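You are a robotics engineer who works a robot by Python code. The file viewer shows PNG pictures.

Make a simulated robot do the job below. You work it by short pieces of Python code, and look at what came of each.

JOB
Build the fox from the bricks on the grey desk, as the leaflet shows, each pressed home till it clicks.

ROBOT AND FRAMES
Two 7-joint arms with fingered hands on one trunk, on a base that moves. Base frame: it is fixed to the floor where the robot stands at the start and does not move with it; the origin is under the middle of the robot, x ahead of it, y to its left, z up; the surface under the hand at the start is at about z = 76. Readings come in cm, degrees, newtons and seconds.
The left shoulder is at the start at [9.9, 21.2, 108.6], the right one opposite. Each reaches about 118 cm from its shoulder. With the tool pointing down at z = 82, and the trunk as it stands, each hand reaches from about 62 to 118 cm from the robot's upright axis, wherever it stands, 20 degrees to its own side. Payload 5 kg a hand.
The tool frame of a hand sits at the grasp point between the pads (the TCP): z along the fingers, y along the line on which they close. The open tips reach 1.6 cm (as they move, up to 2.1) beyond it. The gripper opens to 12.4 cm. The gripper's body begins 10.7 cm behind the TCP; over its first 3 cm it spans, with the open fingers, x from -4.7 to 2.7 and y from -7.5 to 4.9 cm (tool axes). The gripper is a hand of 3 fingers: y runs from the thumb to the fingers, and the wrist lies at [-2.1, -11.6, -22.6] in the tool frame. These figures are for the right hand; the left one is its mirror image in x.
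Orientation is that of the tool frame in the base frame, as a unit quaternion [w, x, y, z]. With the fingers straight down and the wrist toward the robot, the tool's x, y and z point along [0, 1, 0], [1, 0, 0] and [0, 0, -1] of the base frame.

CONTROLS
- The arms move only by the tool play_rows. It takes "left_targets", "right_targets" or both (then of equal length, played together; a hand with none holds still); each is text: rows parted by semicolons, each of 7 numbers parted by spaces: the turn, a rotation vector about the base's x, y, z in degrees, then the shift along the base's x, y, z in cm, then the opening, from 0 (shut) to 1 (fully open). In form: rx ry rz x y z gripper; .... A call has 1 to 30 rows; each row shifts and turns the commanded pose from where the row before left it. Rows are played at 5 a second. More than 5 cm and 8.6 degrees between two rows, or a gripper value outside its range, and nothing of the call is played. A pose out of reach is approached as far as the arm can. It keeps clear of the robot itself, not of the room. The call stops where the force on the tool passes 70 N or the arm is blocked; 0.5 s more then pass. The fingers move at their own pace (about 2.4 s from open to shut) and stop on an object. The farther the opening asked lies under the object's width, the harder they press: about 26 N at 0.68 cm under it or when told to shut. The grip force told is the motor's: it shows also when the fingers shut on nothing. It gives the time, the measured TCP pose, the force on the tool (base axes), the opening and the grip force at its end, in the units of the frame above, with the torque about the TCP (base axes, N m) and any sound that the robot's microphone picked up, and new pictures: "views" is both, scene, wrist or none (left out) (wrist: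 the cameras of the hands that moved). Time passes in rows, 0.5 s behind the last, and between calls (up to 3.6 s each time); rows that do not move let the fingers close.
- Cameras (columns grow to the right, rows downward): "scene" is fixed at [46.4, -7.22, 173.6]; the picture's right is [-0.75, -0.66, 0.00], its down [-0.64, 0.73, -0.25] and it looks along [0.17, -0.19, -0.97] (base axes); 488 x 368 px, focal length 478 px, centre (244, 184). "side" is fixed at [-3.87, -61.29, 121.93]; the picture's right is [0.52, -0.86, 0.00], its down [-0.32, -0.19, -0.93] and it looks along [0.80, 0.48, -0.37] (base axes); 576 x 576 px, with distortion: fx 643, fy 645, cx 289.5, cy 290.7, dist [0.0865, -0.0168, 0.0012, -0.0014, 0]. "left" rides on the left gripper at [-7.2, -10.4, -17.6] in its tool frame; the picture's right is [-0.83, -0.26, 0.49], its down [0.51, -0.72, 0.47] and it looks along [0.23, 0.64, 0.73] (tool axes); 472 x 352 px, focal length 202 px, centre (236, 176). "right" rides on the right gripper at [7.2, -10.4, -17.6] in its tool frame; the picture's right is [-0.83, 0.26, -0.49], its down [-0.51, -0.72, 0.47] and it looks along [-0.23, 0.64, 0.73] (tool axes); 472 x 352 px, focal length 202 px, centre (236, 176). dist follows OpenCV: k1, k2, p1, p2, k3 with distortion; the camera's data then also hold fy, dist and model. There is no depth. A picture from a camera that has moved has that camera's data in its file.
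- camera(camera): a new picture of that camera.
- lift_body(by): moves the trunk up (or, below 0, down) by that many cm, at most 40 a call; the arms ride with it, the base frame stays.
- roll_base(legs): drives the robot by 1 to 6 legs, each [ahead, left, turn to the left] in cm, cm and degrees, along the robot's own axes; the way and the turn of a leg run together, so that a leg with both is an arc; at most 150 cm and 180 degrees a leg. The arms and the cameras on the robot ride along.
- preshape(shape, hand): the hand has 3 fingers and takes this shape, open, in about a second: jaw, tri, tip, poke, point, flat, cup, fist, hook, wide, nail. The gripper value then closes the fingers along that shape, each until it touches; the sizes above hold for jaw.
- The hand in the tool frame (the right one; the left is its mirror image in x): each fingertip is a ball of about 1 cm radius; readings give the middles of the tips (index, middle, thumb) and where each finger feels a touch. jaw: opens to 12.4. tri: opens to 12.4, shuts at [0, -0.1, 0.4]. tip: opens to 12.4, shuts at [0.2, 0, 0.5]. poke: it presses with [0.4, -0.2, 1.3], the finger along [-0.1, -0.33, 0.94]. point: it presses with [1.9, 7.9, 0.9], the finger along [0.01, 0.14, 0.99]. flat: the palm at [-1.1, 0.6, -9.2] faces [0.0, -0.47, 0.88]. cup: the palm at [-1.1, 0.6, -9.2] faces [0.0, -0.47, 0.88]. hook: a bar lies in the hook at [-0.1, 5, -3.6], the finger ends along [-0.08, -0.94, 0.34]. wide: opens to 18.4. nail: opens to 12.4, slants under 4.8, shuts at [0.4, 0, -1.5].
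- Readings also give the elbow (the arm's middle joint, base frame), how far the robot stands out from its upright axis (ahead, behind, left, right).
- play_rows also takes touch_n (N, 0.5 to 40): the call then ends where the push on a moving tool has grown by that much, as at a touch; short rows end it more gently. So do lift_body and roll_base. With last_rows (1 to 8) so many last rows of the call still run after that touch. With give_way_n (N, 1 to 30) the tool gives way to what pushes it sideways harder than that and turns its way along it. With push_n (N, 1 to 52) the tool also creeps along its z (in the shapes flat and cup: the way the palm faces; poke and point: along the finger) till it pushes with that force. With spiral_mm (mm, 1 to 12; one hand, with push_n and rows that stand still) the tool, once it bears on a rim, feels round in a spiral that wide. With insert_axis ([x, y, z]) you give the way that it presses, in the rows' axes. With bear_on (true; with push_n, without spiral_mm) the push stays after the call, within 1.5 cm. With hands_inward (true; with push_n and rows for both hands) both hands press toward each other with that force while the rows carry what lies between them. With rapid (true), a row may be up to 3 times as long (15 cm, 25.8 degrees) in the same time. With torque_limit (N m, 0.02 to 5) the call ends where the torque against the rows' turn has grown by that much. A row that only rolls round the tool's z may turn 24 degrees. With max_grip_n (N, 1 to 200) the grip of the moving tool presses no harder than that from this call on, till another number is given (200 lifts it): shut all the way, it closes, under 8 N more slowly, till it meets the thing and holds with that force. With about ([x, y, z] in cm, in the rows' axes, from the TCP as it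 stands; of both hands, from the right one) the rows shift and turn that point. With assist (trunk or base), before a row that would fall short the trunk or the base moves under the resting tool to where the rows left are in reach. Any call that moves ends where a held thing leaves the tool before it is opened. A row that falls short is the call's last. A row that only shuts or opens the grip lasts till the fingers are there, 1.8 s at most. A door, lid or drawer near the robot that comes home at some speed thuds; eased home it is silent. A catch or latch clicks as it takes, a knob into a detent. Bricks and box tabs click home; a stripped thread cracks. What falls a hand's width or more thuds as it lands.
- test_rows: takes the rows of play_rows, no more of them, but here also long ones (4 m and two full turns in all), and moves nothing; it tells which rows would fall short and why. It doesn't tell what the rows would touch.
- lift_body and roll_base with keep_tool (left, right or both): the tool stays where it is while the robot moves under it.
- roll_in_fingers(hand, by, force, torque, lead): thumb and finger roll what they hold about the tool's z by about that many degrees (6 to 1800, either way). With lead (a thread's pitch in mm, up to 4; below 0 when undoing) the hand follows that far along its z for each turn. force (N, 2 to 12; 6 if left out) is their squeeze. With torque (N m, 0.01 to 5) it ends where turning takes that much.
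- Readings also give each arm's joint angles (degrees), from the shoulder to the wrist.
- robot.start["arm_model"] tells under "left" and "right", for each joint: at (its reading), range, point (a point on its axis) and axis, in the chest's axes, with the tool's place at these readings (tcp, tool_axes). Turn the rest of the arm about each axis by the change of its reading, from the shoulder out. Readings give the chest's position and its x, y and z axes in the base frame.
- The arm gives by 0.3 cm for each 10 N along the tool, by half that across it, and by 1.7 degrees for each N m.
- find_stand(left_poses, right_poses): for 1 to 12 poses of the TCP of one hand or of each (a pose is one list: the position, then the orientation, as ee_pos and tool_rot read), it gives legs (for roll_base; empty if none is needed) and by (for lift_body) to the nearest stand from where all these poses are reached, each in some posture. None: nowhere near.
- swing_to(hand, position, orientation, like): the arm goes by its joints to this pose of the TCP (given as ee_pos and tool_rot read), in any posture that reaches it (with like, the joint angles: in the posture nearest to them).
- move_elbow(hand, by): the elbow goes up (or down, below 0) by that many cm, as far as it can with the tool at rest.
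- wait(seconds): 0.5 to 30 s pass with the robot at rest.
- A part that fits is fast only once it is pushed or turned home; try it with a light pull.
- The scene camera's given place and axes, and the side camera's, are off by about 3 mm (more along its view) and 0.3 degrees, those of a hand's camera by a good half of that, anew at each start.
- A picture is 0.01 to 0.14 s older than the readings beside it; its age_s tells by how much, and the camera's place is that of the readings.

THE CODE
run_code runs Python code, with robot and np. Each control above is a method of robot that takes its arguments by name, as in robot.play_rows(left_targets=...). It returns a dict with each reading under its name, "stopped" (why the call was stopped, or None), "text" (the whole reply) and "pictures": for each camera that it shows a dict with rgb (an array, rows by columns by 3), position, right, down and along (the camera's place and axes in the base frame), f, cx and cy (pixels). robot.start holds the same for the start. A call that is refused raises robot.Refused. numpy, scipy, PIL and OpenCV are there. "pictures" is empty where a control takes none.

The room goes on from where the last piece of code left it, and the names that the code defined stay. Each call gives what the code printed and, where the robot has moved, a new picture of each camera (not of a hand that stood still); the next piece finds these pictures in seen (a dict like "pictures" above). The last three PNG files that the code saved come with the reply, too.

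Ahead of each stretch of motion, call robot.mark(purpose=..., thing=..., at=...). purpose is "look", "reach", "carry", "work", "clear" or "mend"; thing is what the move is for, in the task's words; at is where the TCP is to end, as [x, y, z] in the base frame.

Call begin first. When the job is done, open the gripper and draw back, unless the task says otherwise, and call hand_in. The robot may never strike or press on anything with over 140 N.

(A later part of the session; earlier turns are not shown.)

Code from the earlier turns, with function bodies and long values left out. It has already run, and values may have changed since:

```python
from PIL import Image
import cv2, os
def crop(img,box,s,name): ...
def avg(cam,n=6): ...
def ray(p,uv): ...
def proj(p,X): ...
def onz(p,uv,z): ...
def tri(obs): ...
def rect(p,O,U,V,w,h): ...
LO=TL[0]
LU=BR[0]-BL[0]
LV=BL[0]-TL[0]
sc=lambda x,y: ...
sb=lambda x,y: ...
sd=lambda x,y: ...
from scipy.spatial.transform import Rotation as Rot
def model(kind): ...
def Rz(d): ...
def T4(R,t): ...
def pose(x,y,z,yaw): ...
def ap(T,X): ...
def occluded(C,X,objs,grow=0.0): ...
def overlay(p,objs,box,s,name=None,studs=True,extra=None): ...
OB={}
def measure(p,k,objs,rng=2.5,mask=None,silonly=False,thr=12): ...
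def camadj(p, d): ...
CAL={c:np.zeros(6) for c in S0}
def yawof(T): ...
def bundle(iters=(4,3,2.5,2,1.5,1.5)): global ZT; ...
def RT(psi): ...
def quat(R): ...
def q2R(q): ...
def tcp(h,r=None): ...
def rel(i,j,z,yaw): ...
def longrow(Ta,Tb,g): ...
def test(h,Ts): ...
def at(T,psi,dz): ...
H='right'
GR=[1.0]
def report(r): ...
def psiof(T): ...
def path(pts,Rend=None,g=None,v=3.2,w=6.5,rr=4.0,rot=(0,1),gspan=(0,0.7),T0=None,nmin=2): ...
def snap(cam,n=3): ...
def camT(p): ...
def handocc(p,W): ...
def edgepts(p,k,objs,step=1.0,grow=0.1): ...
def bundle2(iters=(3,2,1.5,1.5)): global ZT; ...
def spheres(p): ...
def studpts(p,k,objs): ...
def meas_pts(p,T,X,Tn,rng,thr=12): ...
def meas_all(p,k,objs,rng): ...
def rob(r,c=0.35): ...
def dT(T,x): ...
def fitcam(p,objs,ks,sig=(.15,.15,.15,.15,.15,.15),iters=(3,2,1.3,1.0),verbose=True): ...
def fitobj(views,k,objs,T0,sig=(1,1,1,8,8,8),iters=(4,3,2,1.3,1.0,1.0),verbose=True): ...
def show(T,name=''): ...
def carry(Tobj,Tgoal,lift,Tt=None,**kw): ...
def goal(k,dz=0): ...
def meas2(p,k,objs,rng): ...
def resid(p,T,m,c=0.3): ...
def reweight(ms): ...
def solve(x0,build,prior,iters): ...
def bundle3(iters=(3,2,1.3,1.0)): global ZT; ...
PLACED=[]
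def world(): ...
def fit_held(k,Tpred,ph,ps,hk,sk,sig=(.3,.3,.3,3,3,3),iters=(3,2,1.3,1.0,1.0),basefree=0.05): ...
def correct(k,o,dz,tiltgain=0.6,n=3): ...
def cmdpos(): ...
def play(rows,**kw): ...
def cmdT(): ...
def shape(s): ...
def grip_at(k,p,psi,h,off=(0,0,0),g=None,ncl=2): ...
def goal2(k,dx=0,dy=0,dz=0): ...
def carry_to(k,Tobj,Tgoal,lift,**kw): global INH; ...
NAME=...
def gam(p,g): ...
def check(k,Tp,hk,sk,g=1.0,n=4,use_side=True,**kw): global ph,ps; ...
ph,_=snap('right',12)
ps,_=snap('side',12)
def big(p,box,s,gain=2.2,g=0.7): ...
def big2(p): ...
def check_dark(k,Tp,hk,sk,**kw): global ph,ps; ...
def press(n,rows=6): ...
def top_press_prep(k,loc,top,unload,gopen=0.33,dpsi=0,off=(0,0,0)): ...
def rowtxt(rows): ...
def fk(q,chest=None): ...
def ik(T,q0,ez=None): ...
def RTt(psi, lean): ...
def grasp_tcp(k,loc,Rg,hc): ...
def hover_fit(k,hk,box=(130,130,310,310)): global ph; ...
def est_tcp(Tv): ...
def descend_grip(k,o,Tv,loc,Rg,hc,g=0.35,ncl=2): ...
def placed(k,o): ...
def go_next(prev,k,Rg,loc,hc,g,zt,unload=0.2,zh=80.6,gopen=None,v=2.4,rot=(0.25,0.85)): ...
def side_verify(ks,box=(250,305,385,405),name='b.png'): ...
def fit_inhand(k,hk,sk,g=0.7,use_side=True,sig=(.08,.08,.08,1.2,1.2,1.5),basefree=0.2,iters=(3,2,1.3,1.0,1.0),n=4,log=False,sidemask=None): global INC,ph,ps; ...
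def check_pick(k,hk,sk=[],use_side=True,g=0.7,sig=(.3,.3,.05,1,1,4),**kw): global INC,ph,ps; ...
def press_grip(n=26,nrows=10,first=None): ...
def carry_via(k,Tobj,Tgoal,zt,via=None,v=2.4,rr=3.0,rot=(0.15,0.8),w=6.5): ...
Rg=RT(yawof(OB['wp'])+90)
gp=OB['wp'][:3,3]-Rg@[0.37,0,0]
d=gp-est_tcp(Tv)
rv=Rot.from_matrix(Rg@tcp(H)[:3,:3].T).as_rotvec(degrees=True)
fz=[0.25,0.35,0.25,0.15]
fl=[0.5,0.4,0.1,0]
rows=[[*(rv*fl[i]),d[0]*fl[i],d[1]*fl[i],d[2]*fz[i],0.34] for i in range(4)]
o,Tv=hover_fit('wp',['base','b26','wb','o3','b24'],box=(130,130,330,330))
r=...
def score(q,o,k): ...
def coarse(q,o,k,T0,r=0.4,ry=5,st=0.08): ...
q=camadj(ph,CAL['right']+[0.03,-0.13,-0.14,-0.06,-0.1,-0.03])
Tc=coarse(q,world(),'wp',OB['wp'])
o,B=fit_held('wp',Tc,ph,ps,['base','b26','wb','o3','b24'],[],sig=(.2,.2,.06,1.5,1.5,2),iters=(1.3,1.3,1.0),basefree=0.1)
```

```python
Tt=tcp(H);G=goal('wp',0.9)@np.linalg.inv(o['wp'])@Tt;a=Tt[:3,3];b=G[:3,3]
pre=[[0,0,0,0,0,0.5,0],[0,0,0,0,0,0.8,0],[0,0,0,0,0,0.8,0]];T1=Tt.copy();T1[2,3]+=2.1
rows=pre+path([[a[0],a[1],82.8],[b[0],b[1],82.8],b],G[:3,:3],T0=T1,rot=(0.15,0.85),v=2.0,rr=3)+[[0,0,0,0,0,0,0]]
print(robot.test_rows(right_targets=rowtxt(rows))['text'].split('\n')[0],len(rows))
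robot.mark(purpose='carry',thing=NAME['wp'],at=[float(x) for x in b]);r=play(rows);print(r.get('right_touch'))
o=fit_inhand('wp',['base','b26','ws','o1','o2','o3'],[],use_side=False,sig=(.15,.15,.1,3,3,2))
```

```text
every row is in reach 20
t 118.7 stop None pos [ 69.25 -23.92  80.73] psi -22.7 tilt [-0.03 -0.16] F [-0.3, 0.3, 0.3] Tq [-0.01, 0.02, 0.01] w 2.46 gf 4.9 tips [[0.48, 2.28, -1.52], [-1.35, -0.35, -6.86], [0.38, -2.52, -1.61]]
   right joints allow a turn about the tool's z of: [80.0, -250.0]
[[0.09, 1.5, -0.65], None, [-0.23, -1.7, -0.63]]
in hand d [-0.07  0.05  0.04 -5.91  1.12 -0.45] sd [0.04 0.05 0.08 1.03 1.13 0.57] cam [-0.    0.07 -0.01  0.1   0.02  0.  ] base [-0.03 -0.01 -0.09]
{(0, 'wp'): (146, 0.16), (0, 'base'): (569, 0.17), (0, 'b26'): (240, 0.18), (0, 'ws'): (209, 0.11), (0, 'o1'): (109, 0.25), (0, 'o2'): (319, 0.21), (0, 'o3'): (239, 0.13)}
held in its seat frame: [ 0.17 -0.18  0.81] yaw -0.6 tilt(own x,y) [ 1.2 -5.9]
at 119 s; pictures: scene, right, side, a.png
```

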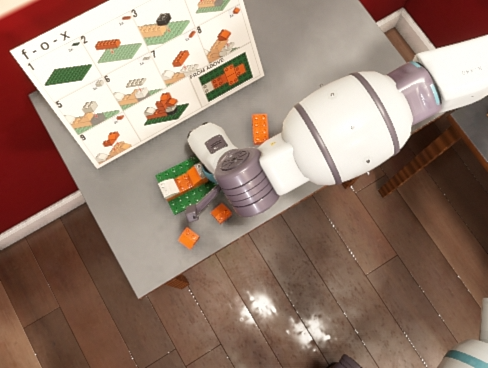

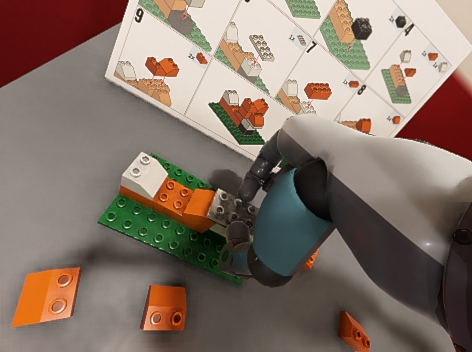

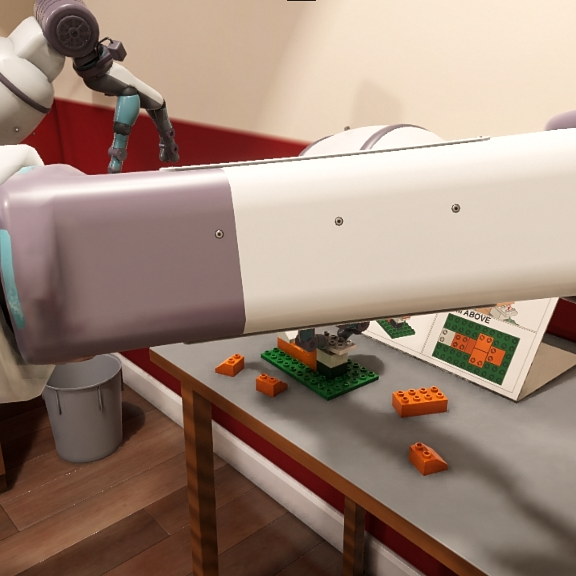

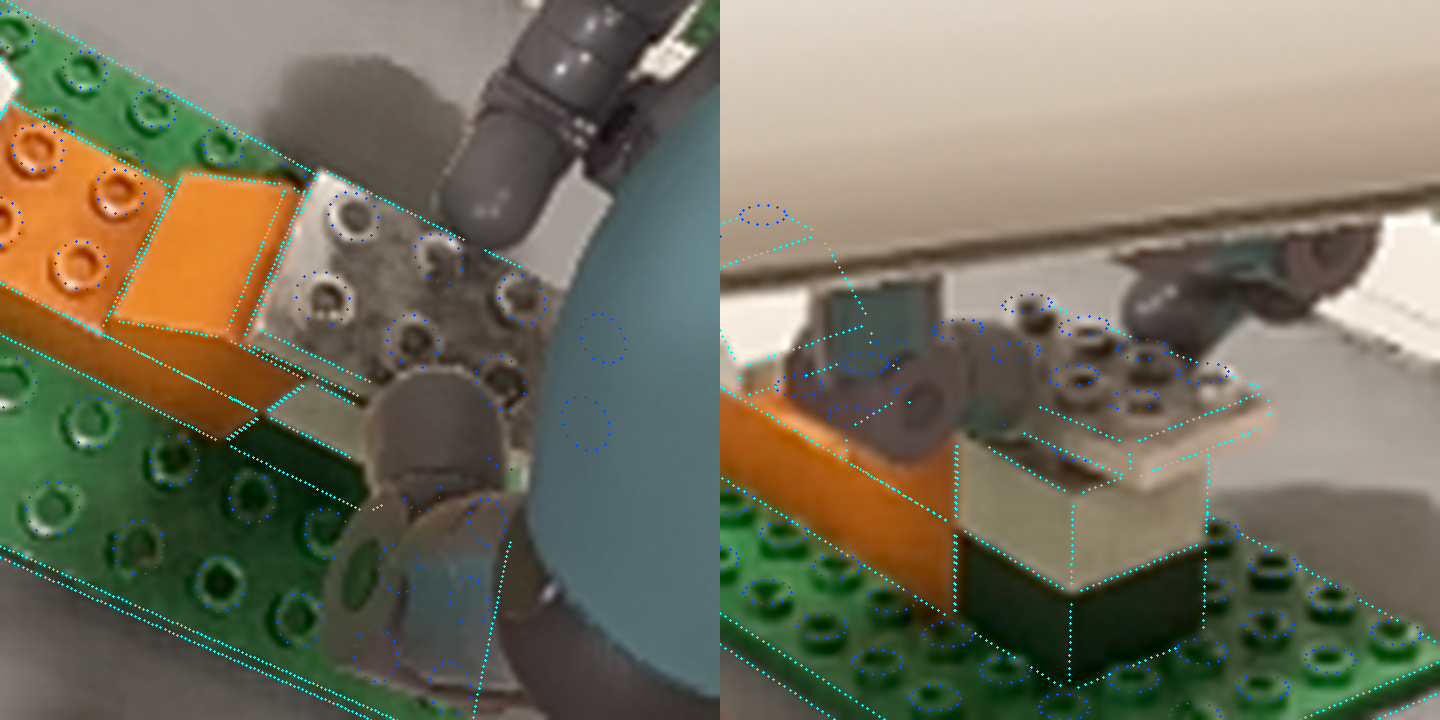

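```python
q=camadj(ph,CAL['right']+[0,0.07,-0.01,0.1,0.02,0])
INC=np.linalg.inv(camT(q))@(goal('wp')@T4(Rot.from_euler('y',-2,degrees=True).as_matrix(),[0.2,-0.1,0.75]))
o=fit_inhand('wp',['base','b26','ws','o1','o2','o3'],['base','blk','wb','b26'],use_side=True,sig=(.2,.2,.2,3,3,2),iters=(2,2,1.3,1.0,1.0))
```

```text
in hand d [ 0.02 -0.02 -0.1  -2.76 -0.14  0.38] sd [0.02 0.03 0.03 0.71 0.67 0.44] cam [-0.    0.07 -0.01  0.1  -0.01 -0.03] base [0.   0.01 0.03]
{(0, 'wp'): (138, 0.17), (0, 'base'): (580, 0.15), (0, 'b26'): (240, 0.16), (0, 'ws'): (210, 0.12), (0, 'o1'): (108, 0.25), (0, 'o2'): (319, 0.21), (0, 'o3'): (240, 0.13), (1, 'wp'): (103, 0.17), (1, 'base'): (557, 0.22), (1, 'blk'): (68, 0.12), (1, 'wb'): (68, 0.12), (1, 'b26'): (77, 0.25)}
held in its seat frame: [ 0.21 -0.08  0.64] yaw 0.3 tilt(own x,y) [ 1.1 -4.5]
at 119 s; pictures: a.png
```

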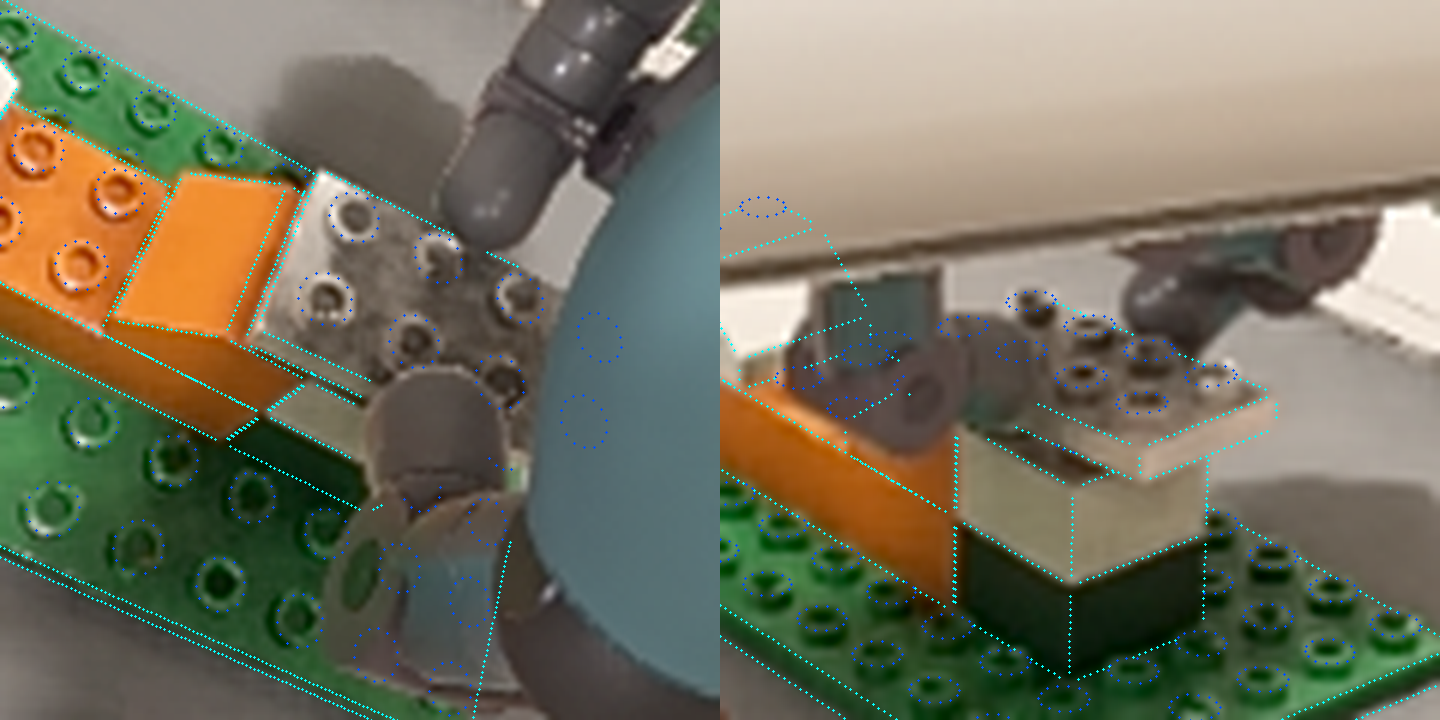

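```python
rows=correct('wp',o,0.45,tiltgain=0.9)
robot.mark(purpose='work',thing=NAME['wp'],at=[float(v) for v in goal('wp')[:3,3]+[0,0,-0.3]])
r=play(rows);print(r.get('right_touch'))
o=fit_inhand('wp',['base','b26','ws','o1','o2','o3'],['base','blk','wb','b26'],use_side=True,sig=(.1,.1,.1,2,2,1.5),iters=(2,2,1.3,1.0,1.0))
```

```text
correction [ 4.16 -0.55 -0.37] [ 0.15  0.19 -0.21]
t 119.7 stop None pos [ 69.45 -23.69  80.67] psi -23.1 tilt [ 3.78 -0.94] F [0.7, -1.3, 0.2] Tq [0.02, -0.04, 0.0] w 2.46 gf 4.8 tips [[0.48, 2.28, -1.52], [-1.35, -0.35, -6.86], [0.38, -2.52, -1.61]]
   right joints allow a turn about the tool's z of: [80.0, -250.0]
[[0.05, 1.43, -0.72], None, [-0.26, -1.7, -0.63]]
in hand d [-0.01 -0.03 -0.01 -1.43 -0.24 -0.12] sd [0.02 0.03 0.04 0.74 0.7  0.42] cam [ 0.07  0.07  0.01  0.09 -0.03 -0.03] base [0.01 0.   0.03]
{(0, 'wp'): (142, 0.24), (0, 'base'): (578, 0.19), (0, 'b26'): (247, 0.23), (0, 'ws'): (205, 0.12), (0, 'o1'): (116, 0.28), (0, 'o2'): (310, 0.19), (0, 'o3'): (249, 0.13), (1, 'wp'): (94, 0.15), (1, 'base'): (558, 0.23), (1, 'blk'): (70, 0.16), (1, 'wb'): (65, 0.13), (1, 'b26'): (70, 0.37)}
held in its seat frame: [0.03 0.08 0.43] yaw -0.3 tilt(own x,y) [ 1.1 -1.8]
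at 120 s; pictures: scene, right, side, a.png
```

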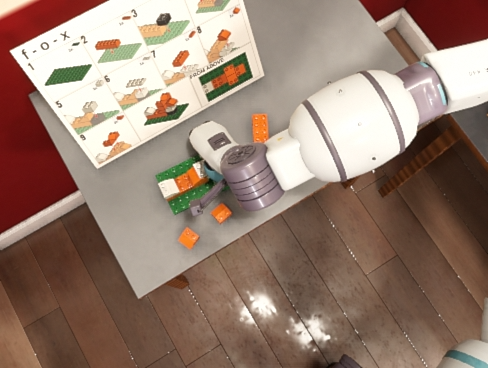

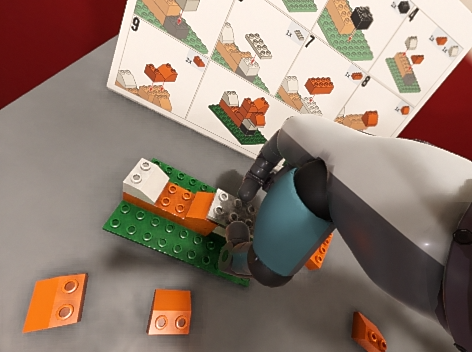

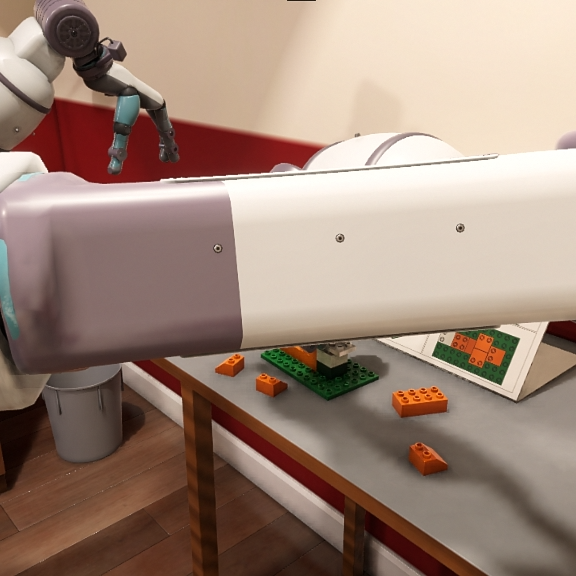

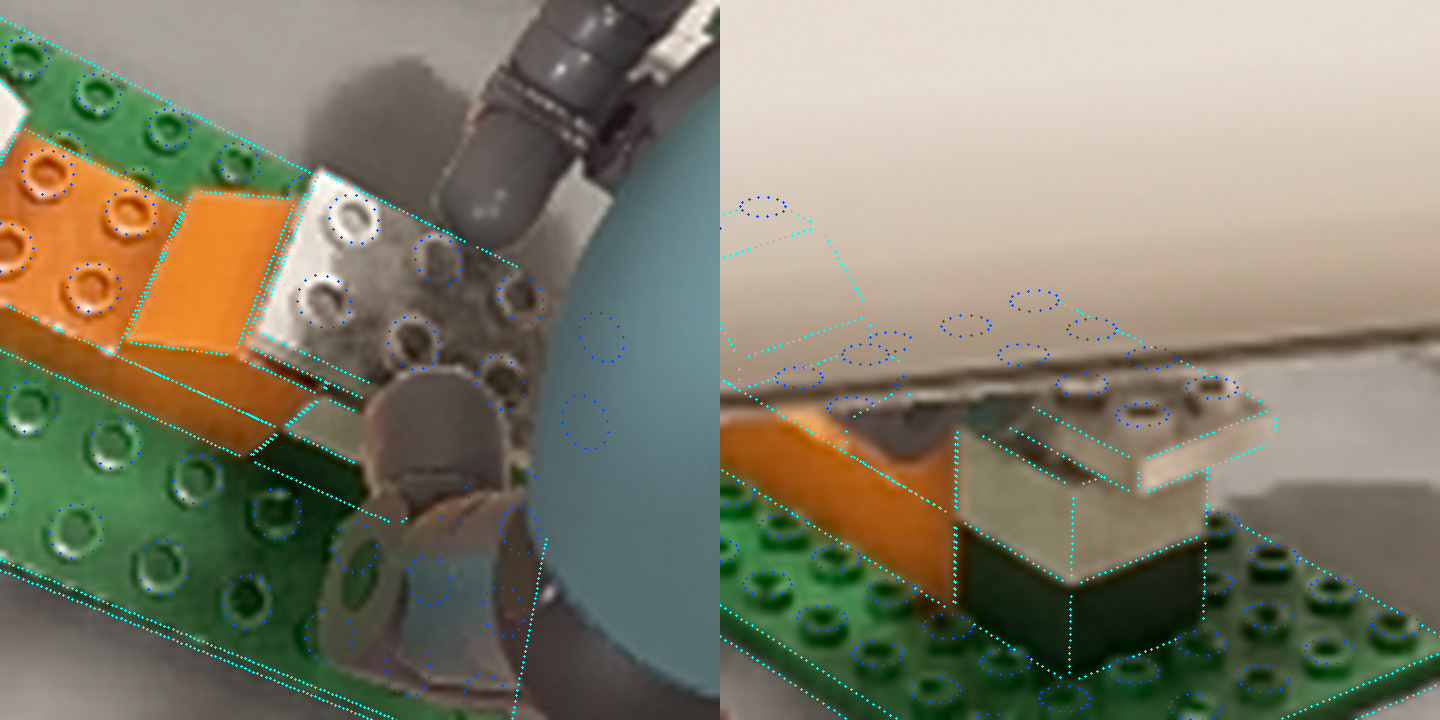

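```python
d=goal('wp')[:3,:3]@[-0.03,-0.08,0]
rows=[[0.5,-0.2,0.2,d[0],d[1],-0.03,0]]+[[0,0,0,0,0,-0.1,0]]*6
r=play(rows,touch_n=5);print(r.get('right_touch'),cmdpos())
o=fit_inhand('wp',['base','b26','ws','o1','o2','o3'],['base','blk','wb','b26'],use_side=True,sig=(.12,.12,.15,2,2,1.5),iters=(2,2,1.3,1.0,1.0))
```

```text
t 121.5 stop stopped in row 7 (right hand): the force on the tool changed by as much as was asked; the commanded pose now lies on the row's line, as far along as the tool got pos [ 69.34 -23.79  80.37] psi -22.6 tilt [ 4.68 -1.02] F [-0.7, 0.0, 0.0] Tq [0.04, -0.02, 0.0] w 2.48 gf 4.4 tips [[0.48, 2.28, -1.52], [-1.35, -0.35, -6.86], [0.3, -2.44, -1.66]]
   right joints allow a turn about the tool's z of: [80.0, -250.0]
   stopped in row 7 (right hand): the force on the tool changed by as much as was asked; the commanded pose now lies on the row's line, as far along as the tool got
[[0.0, 1.53, -0.92], None, [-0.18, -1.7, -0.68]] [ 69.42259354 -23.61777342  80.4113747 ]
in hand d [ 0.04 -0.04 -0.03  0.69 -0.74 -0.81] sd [0.02 0.03 0.04 0.8  0.7  0.45] cam [ 0.02  0.1  -0.06  0.08  0.01 -0.04] base [0.02 0.05 0.16]
{(0, 'wp'): (155, 0.23), (0, 'base'): (581, 0.16), (0, 'b26'): (249, 0.21), (0, 'ws'): (203, 0.13), (0, 'o1'): (113, 0.25), (0, 'o2'): (306, 0.23), (0, 'o3'): (247, 0.13), (1, 'wp'): (99, 0.14), (1, 'base'): (549, 0.13), (1, 'blk'): (66, 0.21), (1, 'wb'): (56, 0.13), (1, 'b26'): (60, 0.26)}
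held in its seat frame: [0.02 0.06 0.22] yaw -0.8 tilt(own x,y) [ 1.4 -0.3]
at 122 s; pictures: scene, side, a.png
```

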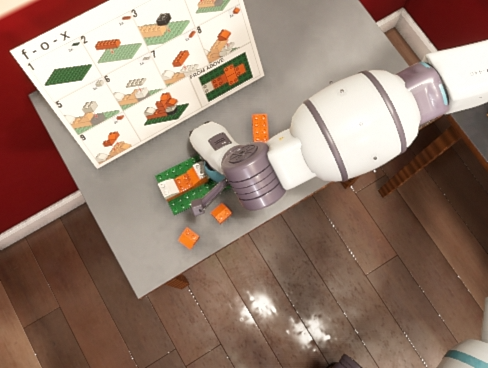

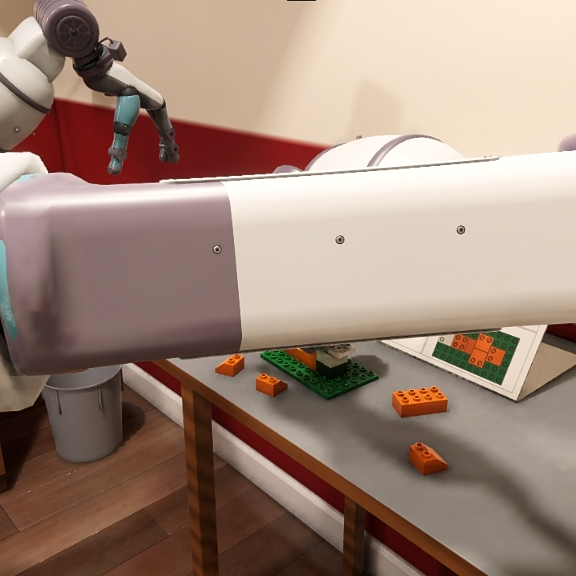

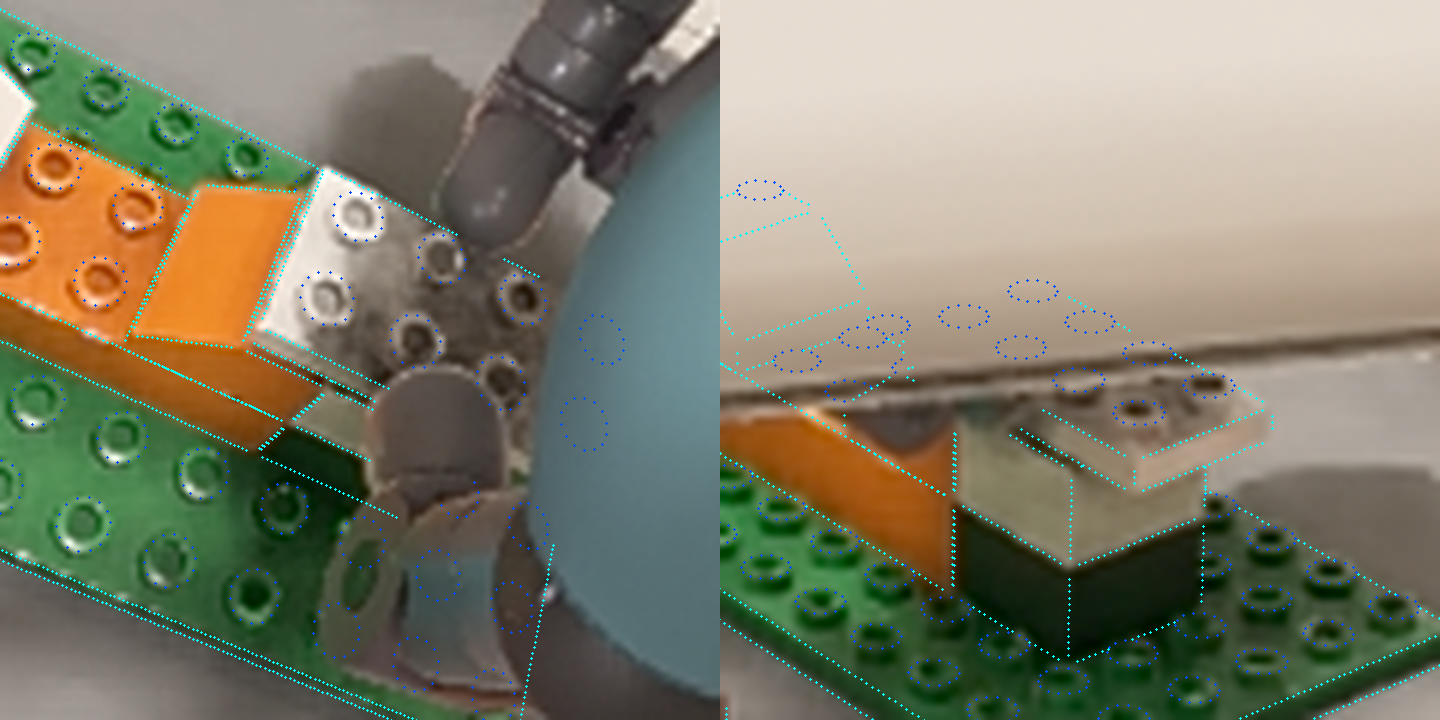

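```python
T0=cmdT();Rp=RT(yawof(OB['base'])+90);pt=ap(goal('wp'),[-0.4,-0.15,0])
robot.mark(purpose='work',thing=NAME['wp'],at=[float(pt[0]),float(pt[1]),83.0])
GR[0]=0.36
rows=[[0,0,0,0,0,0,0.36]]+path([[T0[0,3],T0[1,3],82.2],[pt[0],pt[1],83.75]],Rp,T0=T0,v=1.2,g=0.6,gspan=(0,1),rot=(0.3,1),rr=1.0)
r=play(rows,max_grip_n=200)
shape('tip')
r=play([[0,0,0,0,0,0,0],[0,0,0,0,0,0,0],[0,0,0,0,0,-0.3,0]])
INC0=INC
o=check('wp',goal('wp',0.22),['base','b26','ws','o1','o2','o3'],['base','blk','wb'],g=0.7,basefree=0.1,sig=(.1,.1,.1,2,2,1.5),iters=(2,1.3,1.0))
```

```text
t 124.1 stop None pos [ 69.26 -23.07  83.73] psi -21.2 tilt [0.15 0.38] F [0.1, 0.1, -0.1] Tq [0.0, 0.01, 0.02] w 7.11 gf 0.1 tips [[0.06, 4.57, 0.36], [-1.3, -0.37, -5.66], [-0.13, -4.58, 0.28]]
   right joints allow a turn about the tool's z of: [90.0, -250.0]
t 125.0 stop None pos [ 69.25 -23.07  83.72] psi -21.3 tilt [0.15 0.38] F [0.1, 0.7, -0.5] Tq [0.04, -0.01, 0.02] w 11.72 gf 0.1 tips [[0.01, 6.95, 0.37], [-1.3, -0.37, -5.66], [-0.03, -7.13, 0.2]]
t 130.4 stop None pos [ 69.29 -23.09  83.54] psi -21.3 tilt [0.15 0.38] F [0.3, 0.3, 0.1] Tq [0.02, -0.01, -0.02] w 0.01 gf 25.6 tips [[0.42, 0.57, 0.52], [-1.34, -0.42, -6.66], [-0.18, -0.85, 0.32]]
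   right joints allow a turn about the tool's z of: [90.0, -250.0]
held d [ 0.04  0.01  0.02  0.69 -0.54 -0.26] sd [0.02 0.02 0.02 0.43 0.6  0.33] cam [ 0.01 -0.    0.04  0.04  0.13 -0.04] base [-0.01  0.01 -0.07]
{(0, 'wp'): (171, 0.12), (0, 'base'): (598, 0.18), (0, 'b26'): (221, 0.16), (0, 'ws'): (184, 0.06), (0, 'o1'): (115, 0.37), (0, 'o2'): (270, 0.15), (0, 'o3'): (206, 0.15), (1, 'wp'): (143, 0.13), (1, 'base'): (562, 0.14), (1, 'blk'): (68, 0.14), (1, 'wb'): (70, 0.13)}
held in its seat frame: [-0.02  0.05  0.24] yaw -0.2 tilt(own x,y) [0.2 0.8]
world [ 69.37 -23.52  80.71] yaw -111.6 tilt(own x,y) [0.2 0.8]
at 131 s; pictures: scene, right, side, a.png
```

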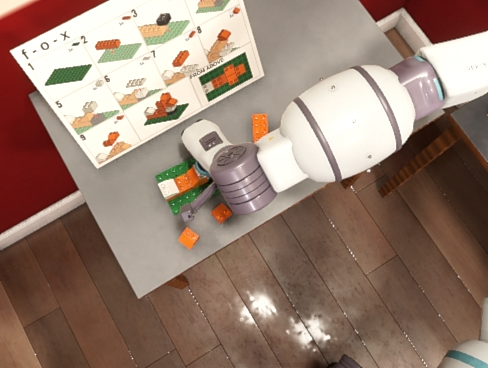

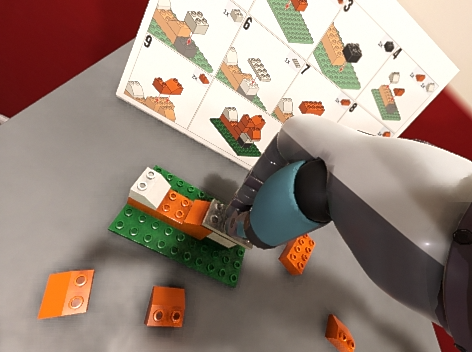

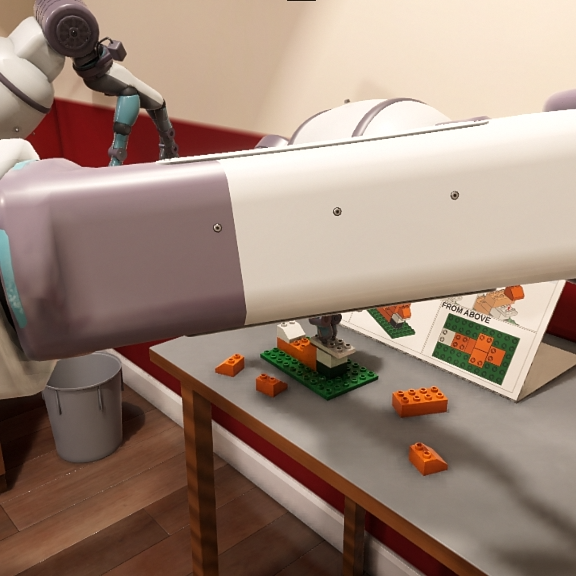

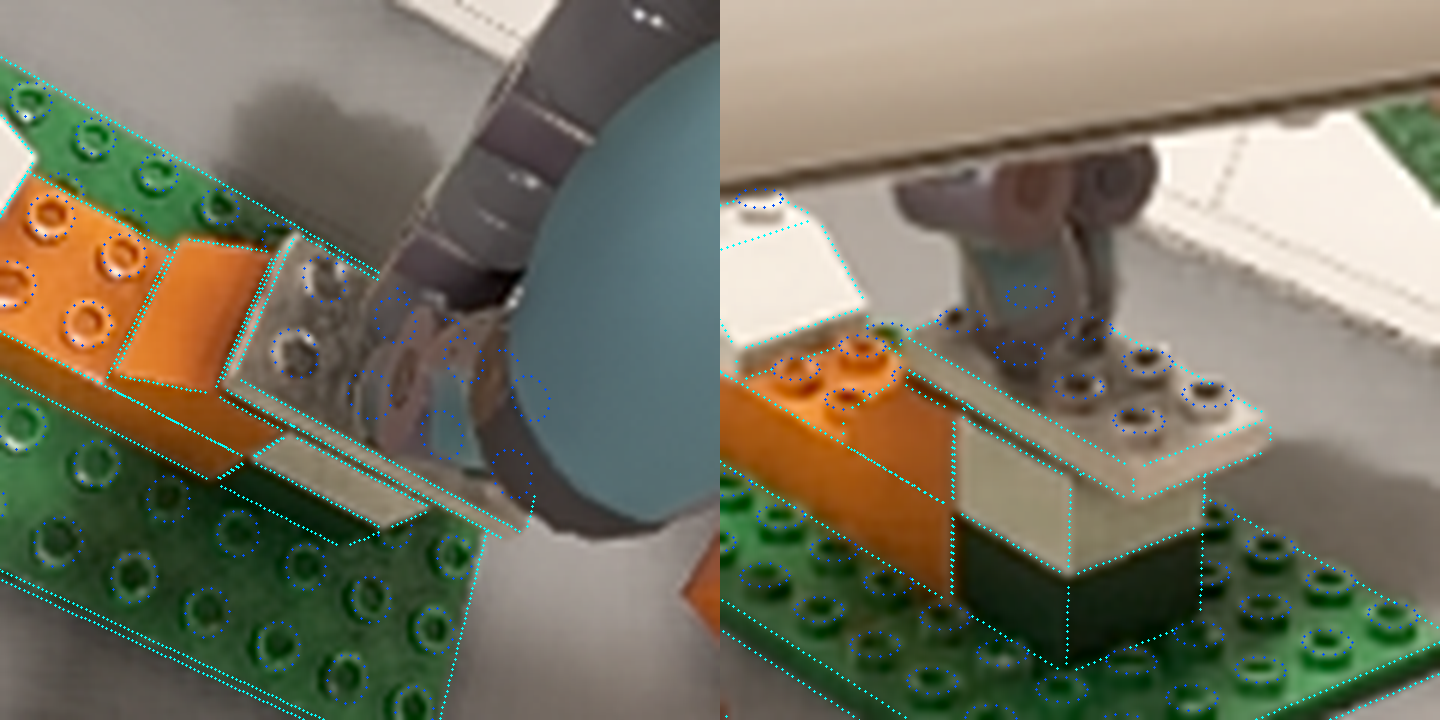

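```python
OB['base']=o['base']
r=play([[0,0,0,0,0,-0.22,0]]*13,touch_n=35);print(r.get('right_touch'),cmdpos())
o=check('wp',goal('wp',0.05),['base','b26','ws','o1','o2','o3'],['base','blk','wb'],g=0.7,basefree=0.2,sig=(.2,.2,.15,2,2,1.5),iters=(3,2,1.3,1.0))
```

```text
t 134.1 stop stopped in row 12 (right hand): the force on the tool changed by as much as was asked; the commanded pose now lies on the row's line, as far along as the tool got pos [ 69.71 -23.23  83.01] psi -21.3 tilt [ 0.55 -1.01] F [1.3, -0.5, 3.8] Tq [0.04, -0.01, -0.03] w 0.01 gf 26.0 tips [[0.41, 0.66, 0.5], [-1.36, -0.39, -5.85], [-0.17, -0.98, 0.37]]
   right joints allow a turn about the tool's z of: [90.0, -250.0]
   heard: click
   stopped in row 12 (right hand): the force on the tool changed by as much as was asked; the commanded pose now lies on the row's line, as far along as the tool got
[[0.09, 0.89, 1.27], None, [-0.07, -1.2, 1.42]] [ 69.61887445 -23.05584222  82.81580458]
held d [ 0.07  0.06 -0.14 -0.14  1.46  0.54] sd [0.02 0.02 0.02 0.49 0.57 0.41] cam [-0.01  0.02  0.1   0.03  0.07 -0.07] base [-0.05 -0.02  0.55]
{(0, 'wp'): (128, 0.15), (0, 'base'): (640, 0.18), (0, 'b26'): (229, 0.18), (0, 'ws'): (192, 0.08), (0, 'o1'): (100, 0.24), (0, 'o2'): (285, 0.16), (0, 'o3'): (221, 0.12), (1, 'wp'): (133, 0.22), (1, 'base'): (564, 0.14), (1, 'blk'): (66, 0.19), (1, 'wb'): (56, 0.19)}
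held in its seat frame: [-0.12  0.05 -0.09] yaw 0.0 tilt(own x,y) [-1.3 -0.7]
world [ 69.38 -23.45  80.38] yaw -110.9 tilt(own x,y) [-1.3 -0.7]
at 134 s; pictures: scene, right, side, a.png
```

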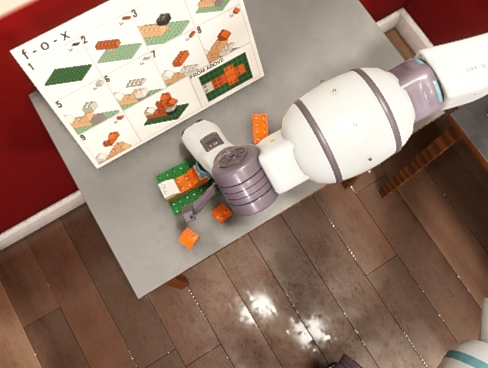

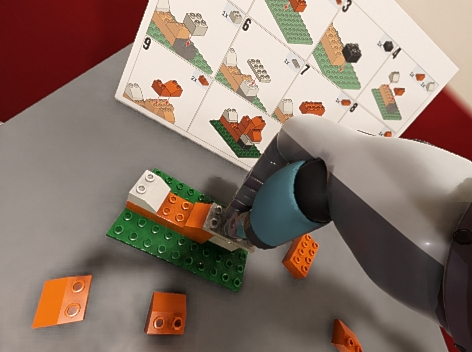

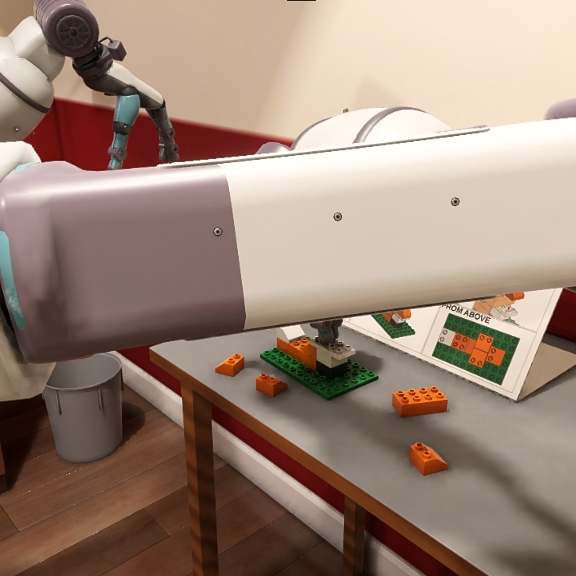

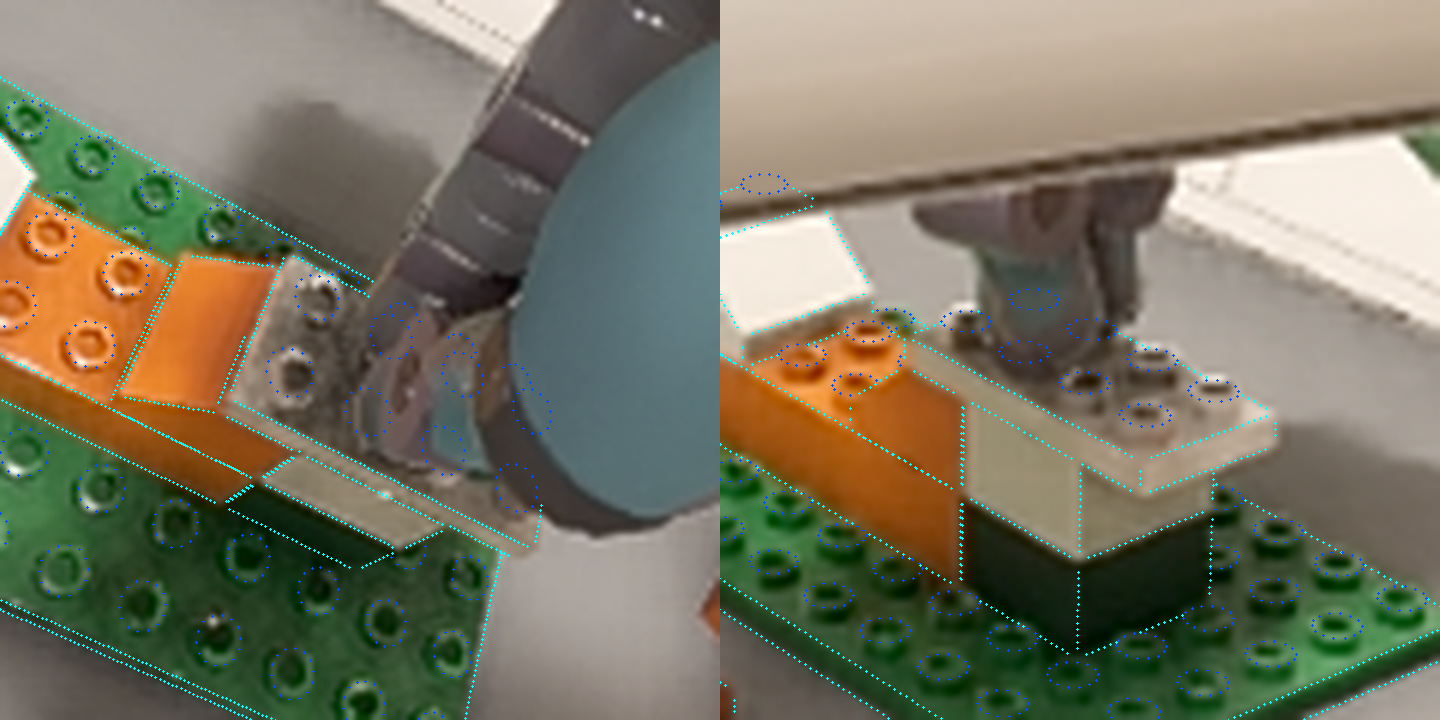

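```python
placed('wp',o)
Rg=RT(yawof(OB['b24']))
T0=cmdT();gp=grasp_tcp('b24',(0,0),Rg,1.45)
rows=path([[T0[0,3],T0[1,3],85],[gp[0],gp[1],85],[gp[0],gp[1],80.6]],Rg,g=0.62,gspan=(0.1,0.6),T0=T0,v=2.0,rot=(0.2,0.8),rr=3.5)+[[0,0,0,0,0,0,0.62]]
print(robot.test_rows(right_targets=rowtxt(rows))['text'].split('\n')[0],len(rows))
robot.mark(purpose='reach',thing=NAME['b24'],at=[float(a) for a in gp]);r=play(rows);print(r['right_joint angles'],r['right_elbow'])
o,Tv=hover_fit('b24',['base','b26','wp','blk','o3'],box=(0,100,300,330))
Image.fromarray(rect(camadj(ph,CAL['right']),LO+[0,0,0.2],LU,LV,1500,1130)).save('b.png')
```

```text
every row is in reach 15
t 137.5 stop None pos [ 67.94 -37.56  80.46] psi -45.4 tilt [-0.08 -1.02] F [0.0, -0.2, 0.9] Tq [-0.01, 0.01, 0.02] w 7.77 gf 0.2 tips [[0.01, 4.83, 0.49], [-1.3, -0.44, -5.67], [-0.03, -4.87, 0.38]]
   right joints allow a turn about the tool's z of: [70.0, -260.0]
[-43.0, 111.6, 68.7, 124.4, 50.1, -87.1, 106.1] [30.19, -64.42, 111.73]
camera-derived tcp [ 67.74 -37.45  80.53]
[ 0.01  0.04  0.06 -0.11  0.18  0.24  0.07  0.04  0.03  0.05 -0.08  0.13] {(0, 'b24'): (231, 0.19), (0, 'base'): (433, 0.2), (0, 'b26'): (38, 0.17), (0, 'wp'): (283, 0.17), (0, 'blk'): (103, 0.3)}
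vision tcp [ 67.73 -37.49  80.22]
at 137 s; pictures: scene, right, side, a.png, b.png
```

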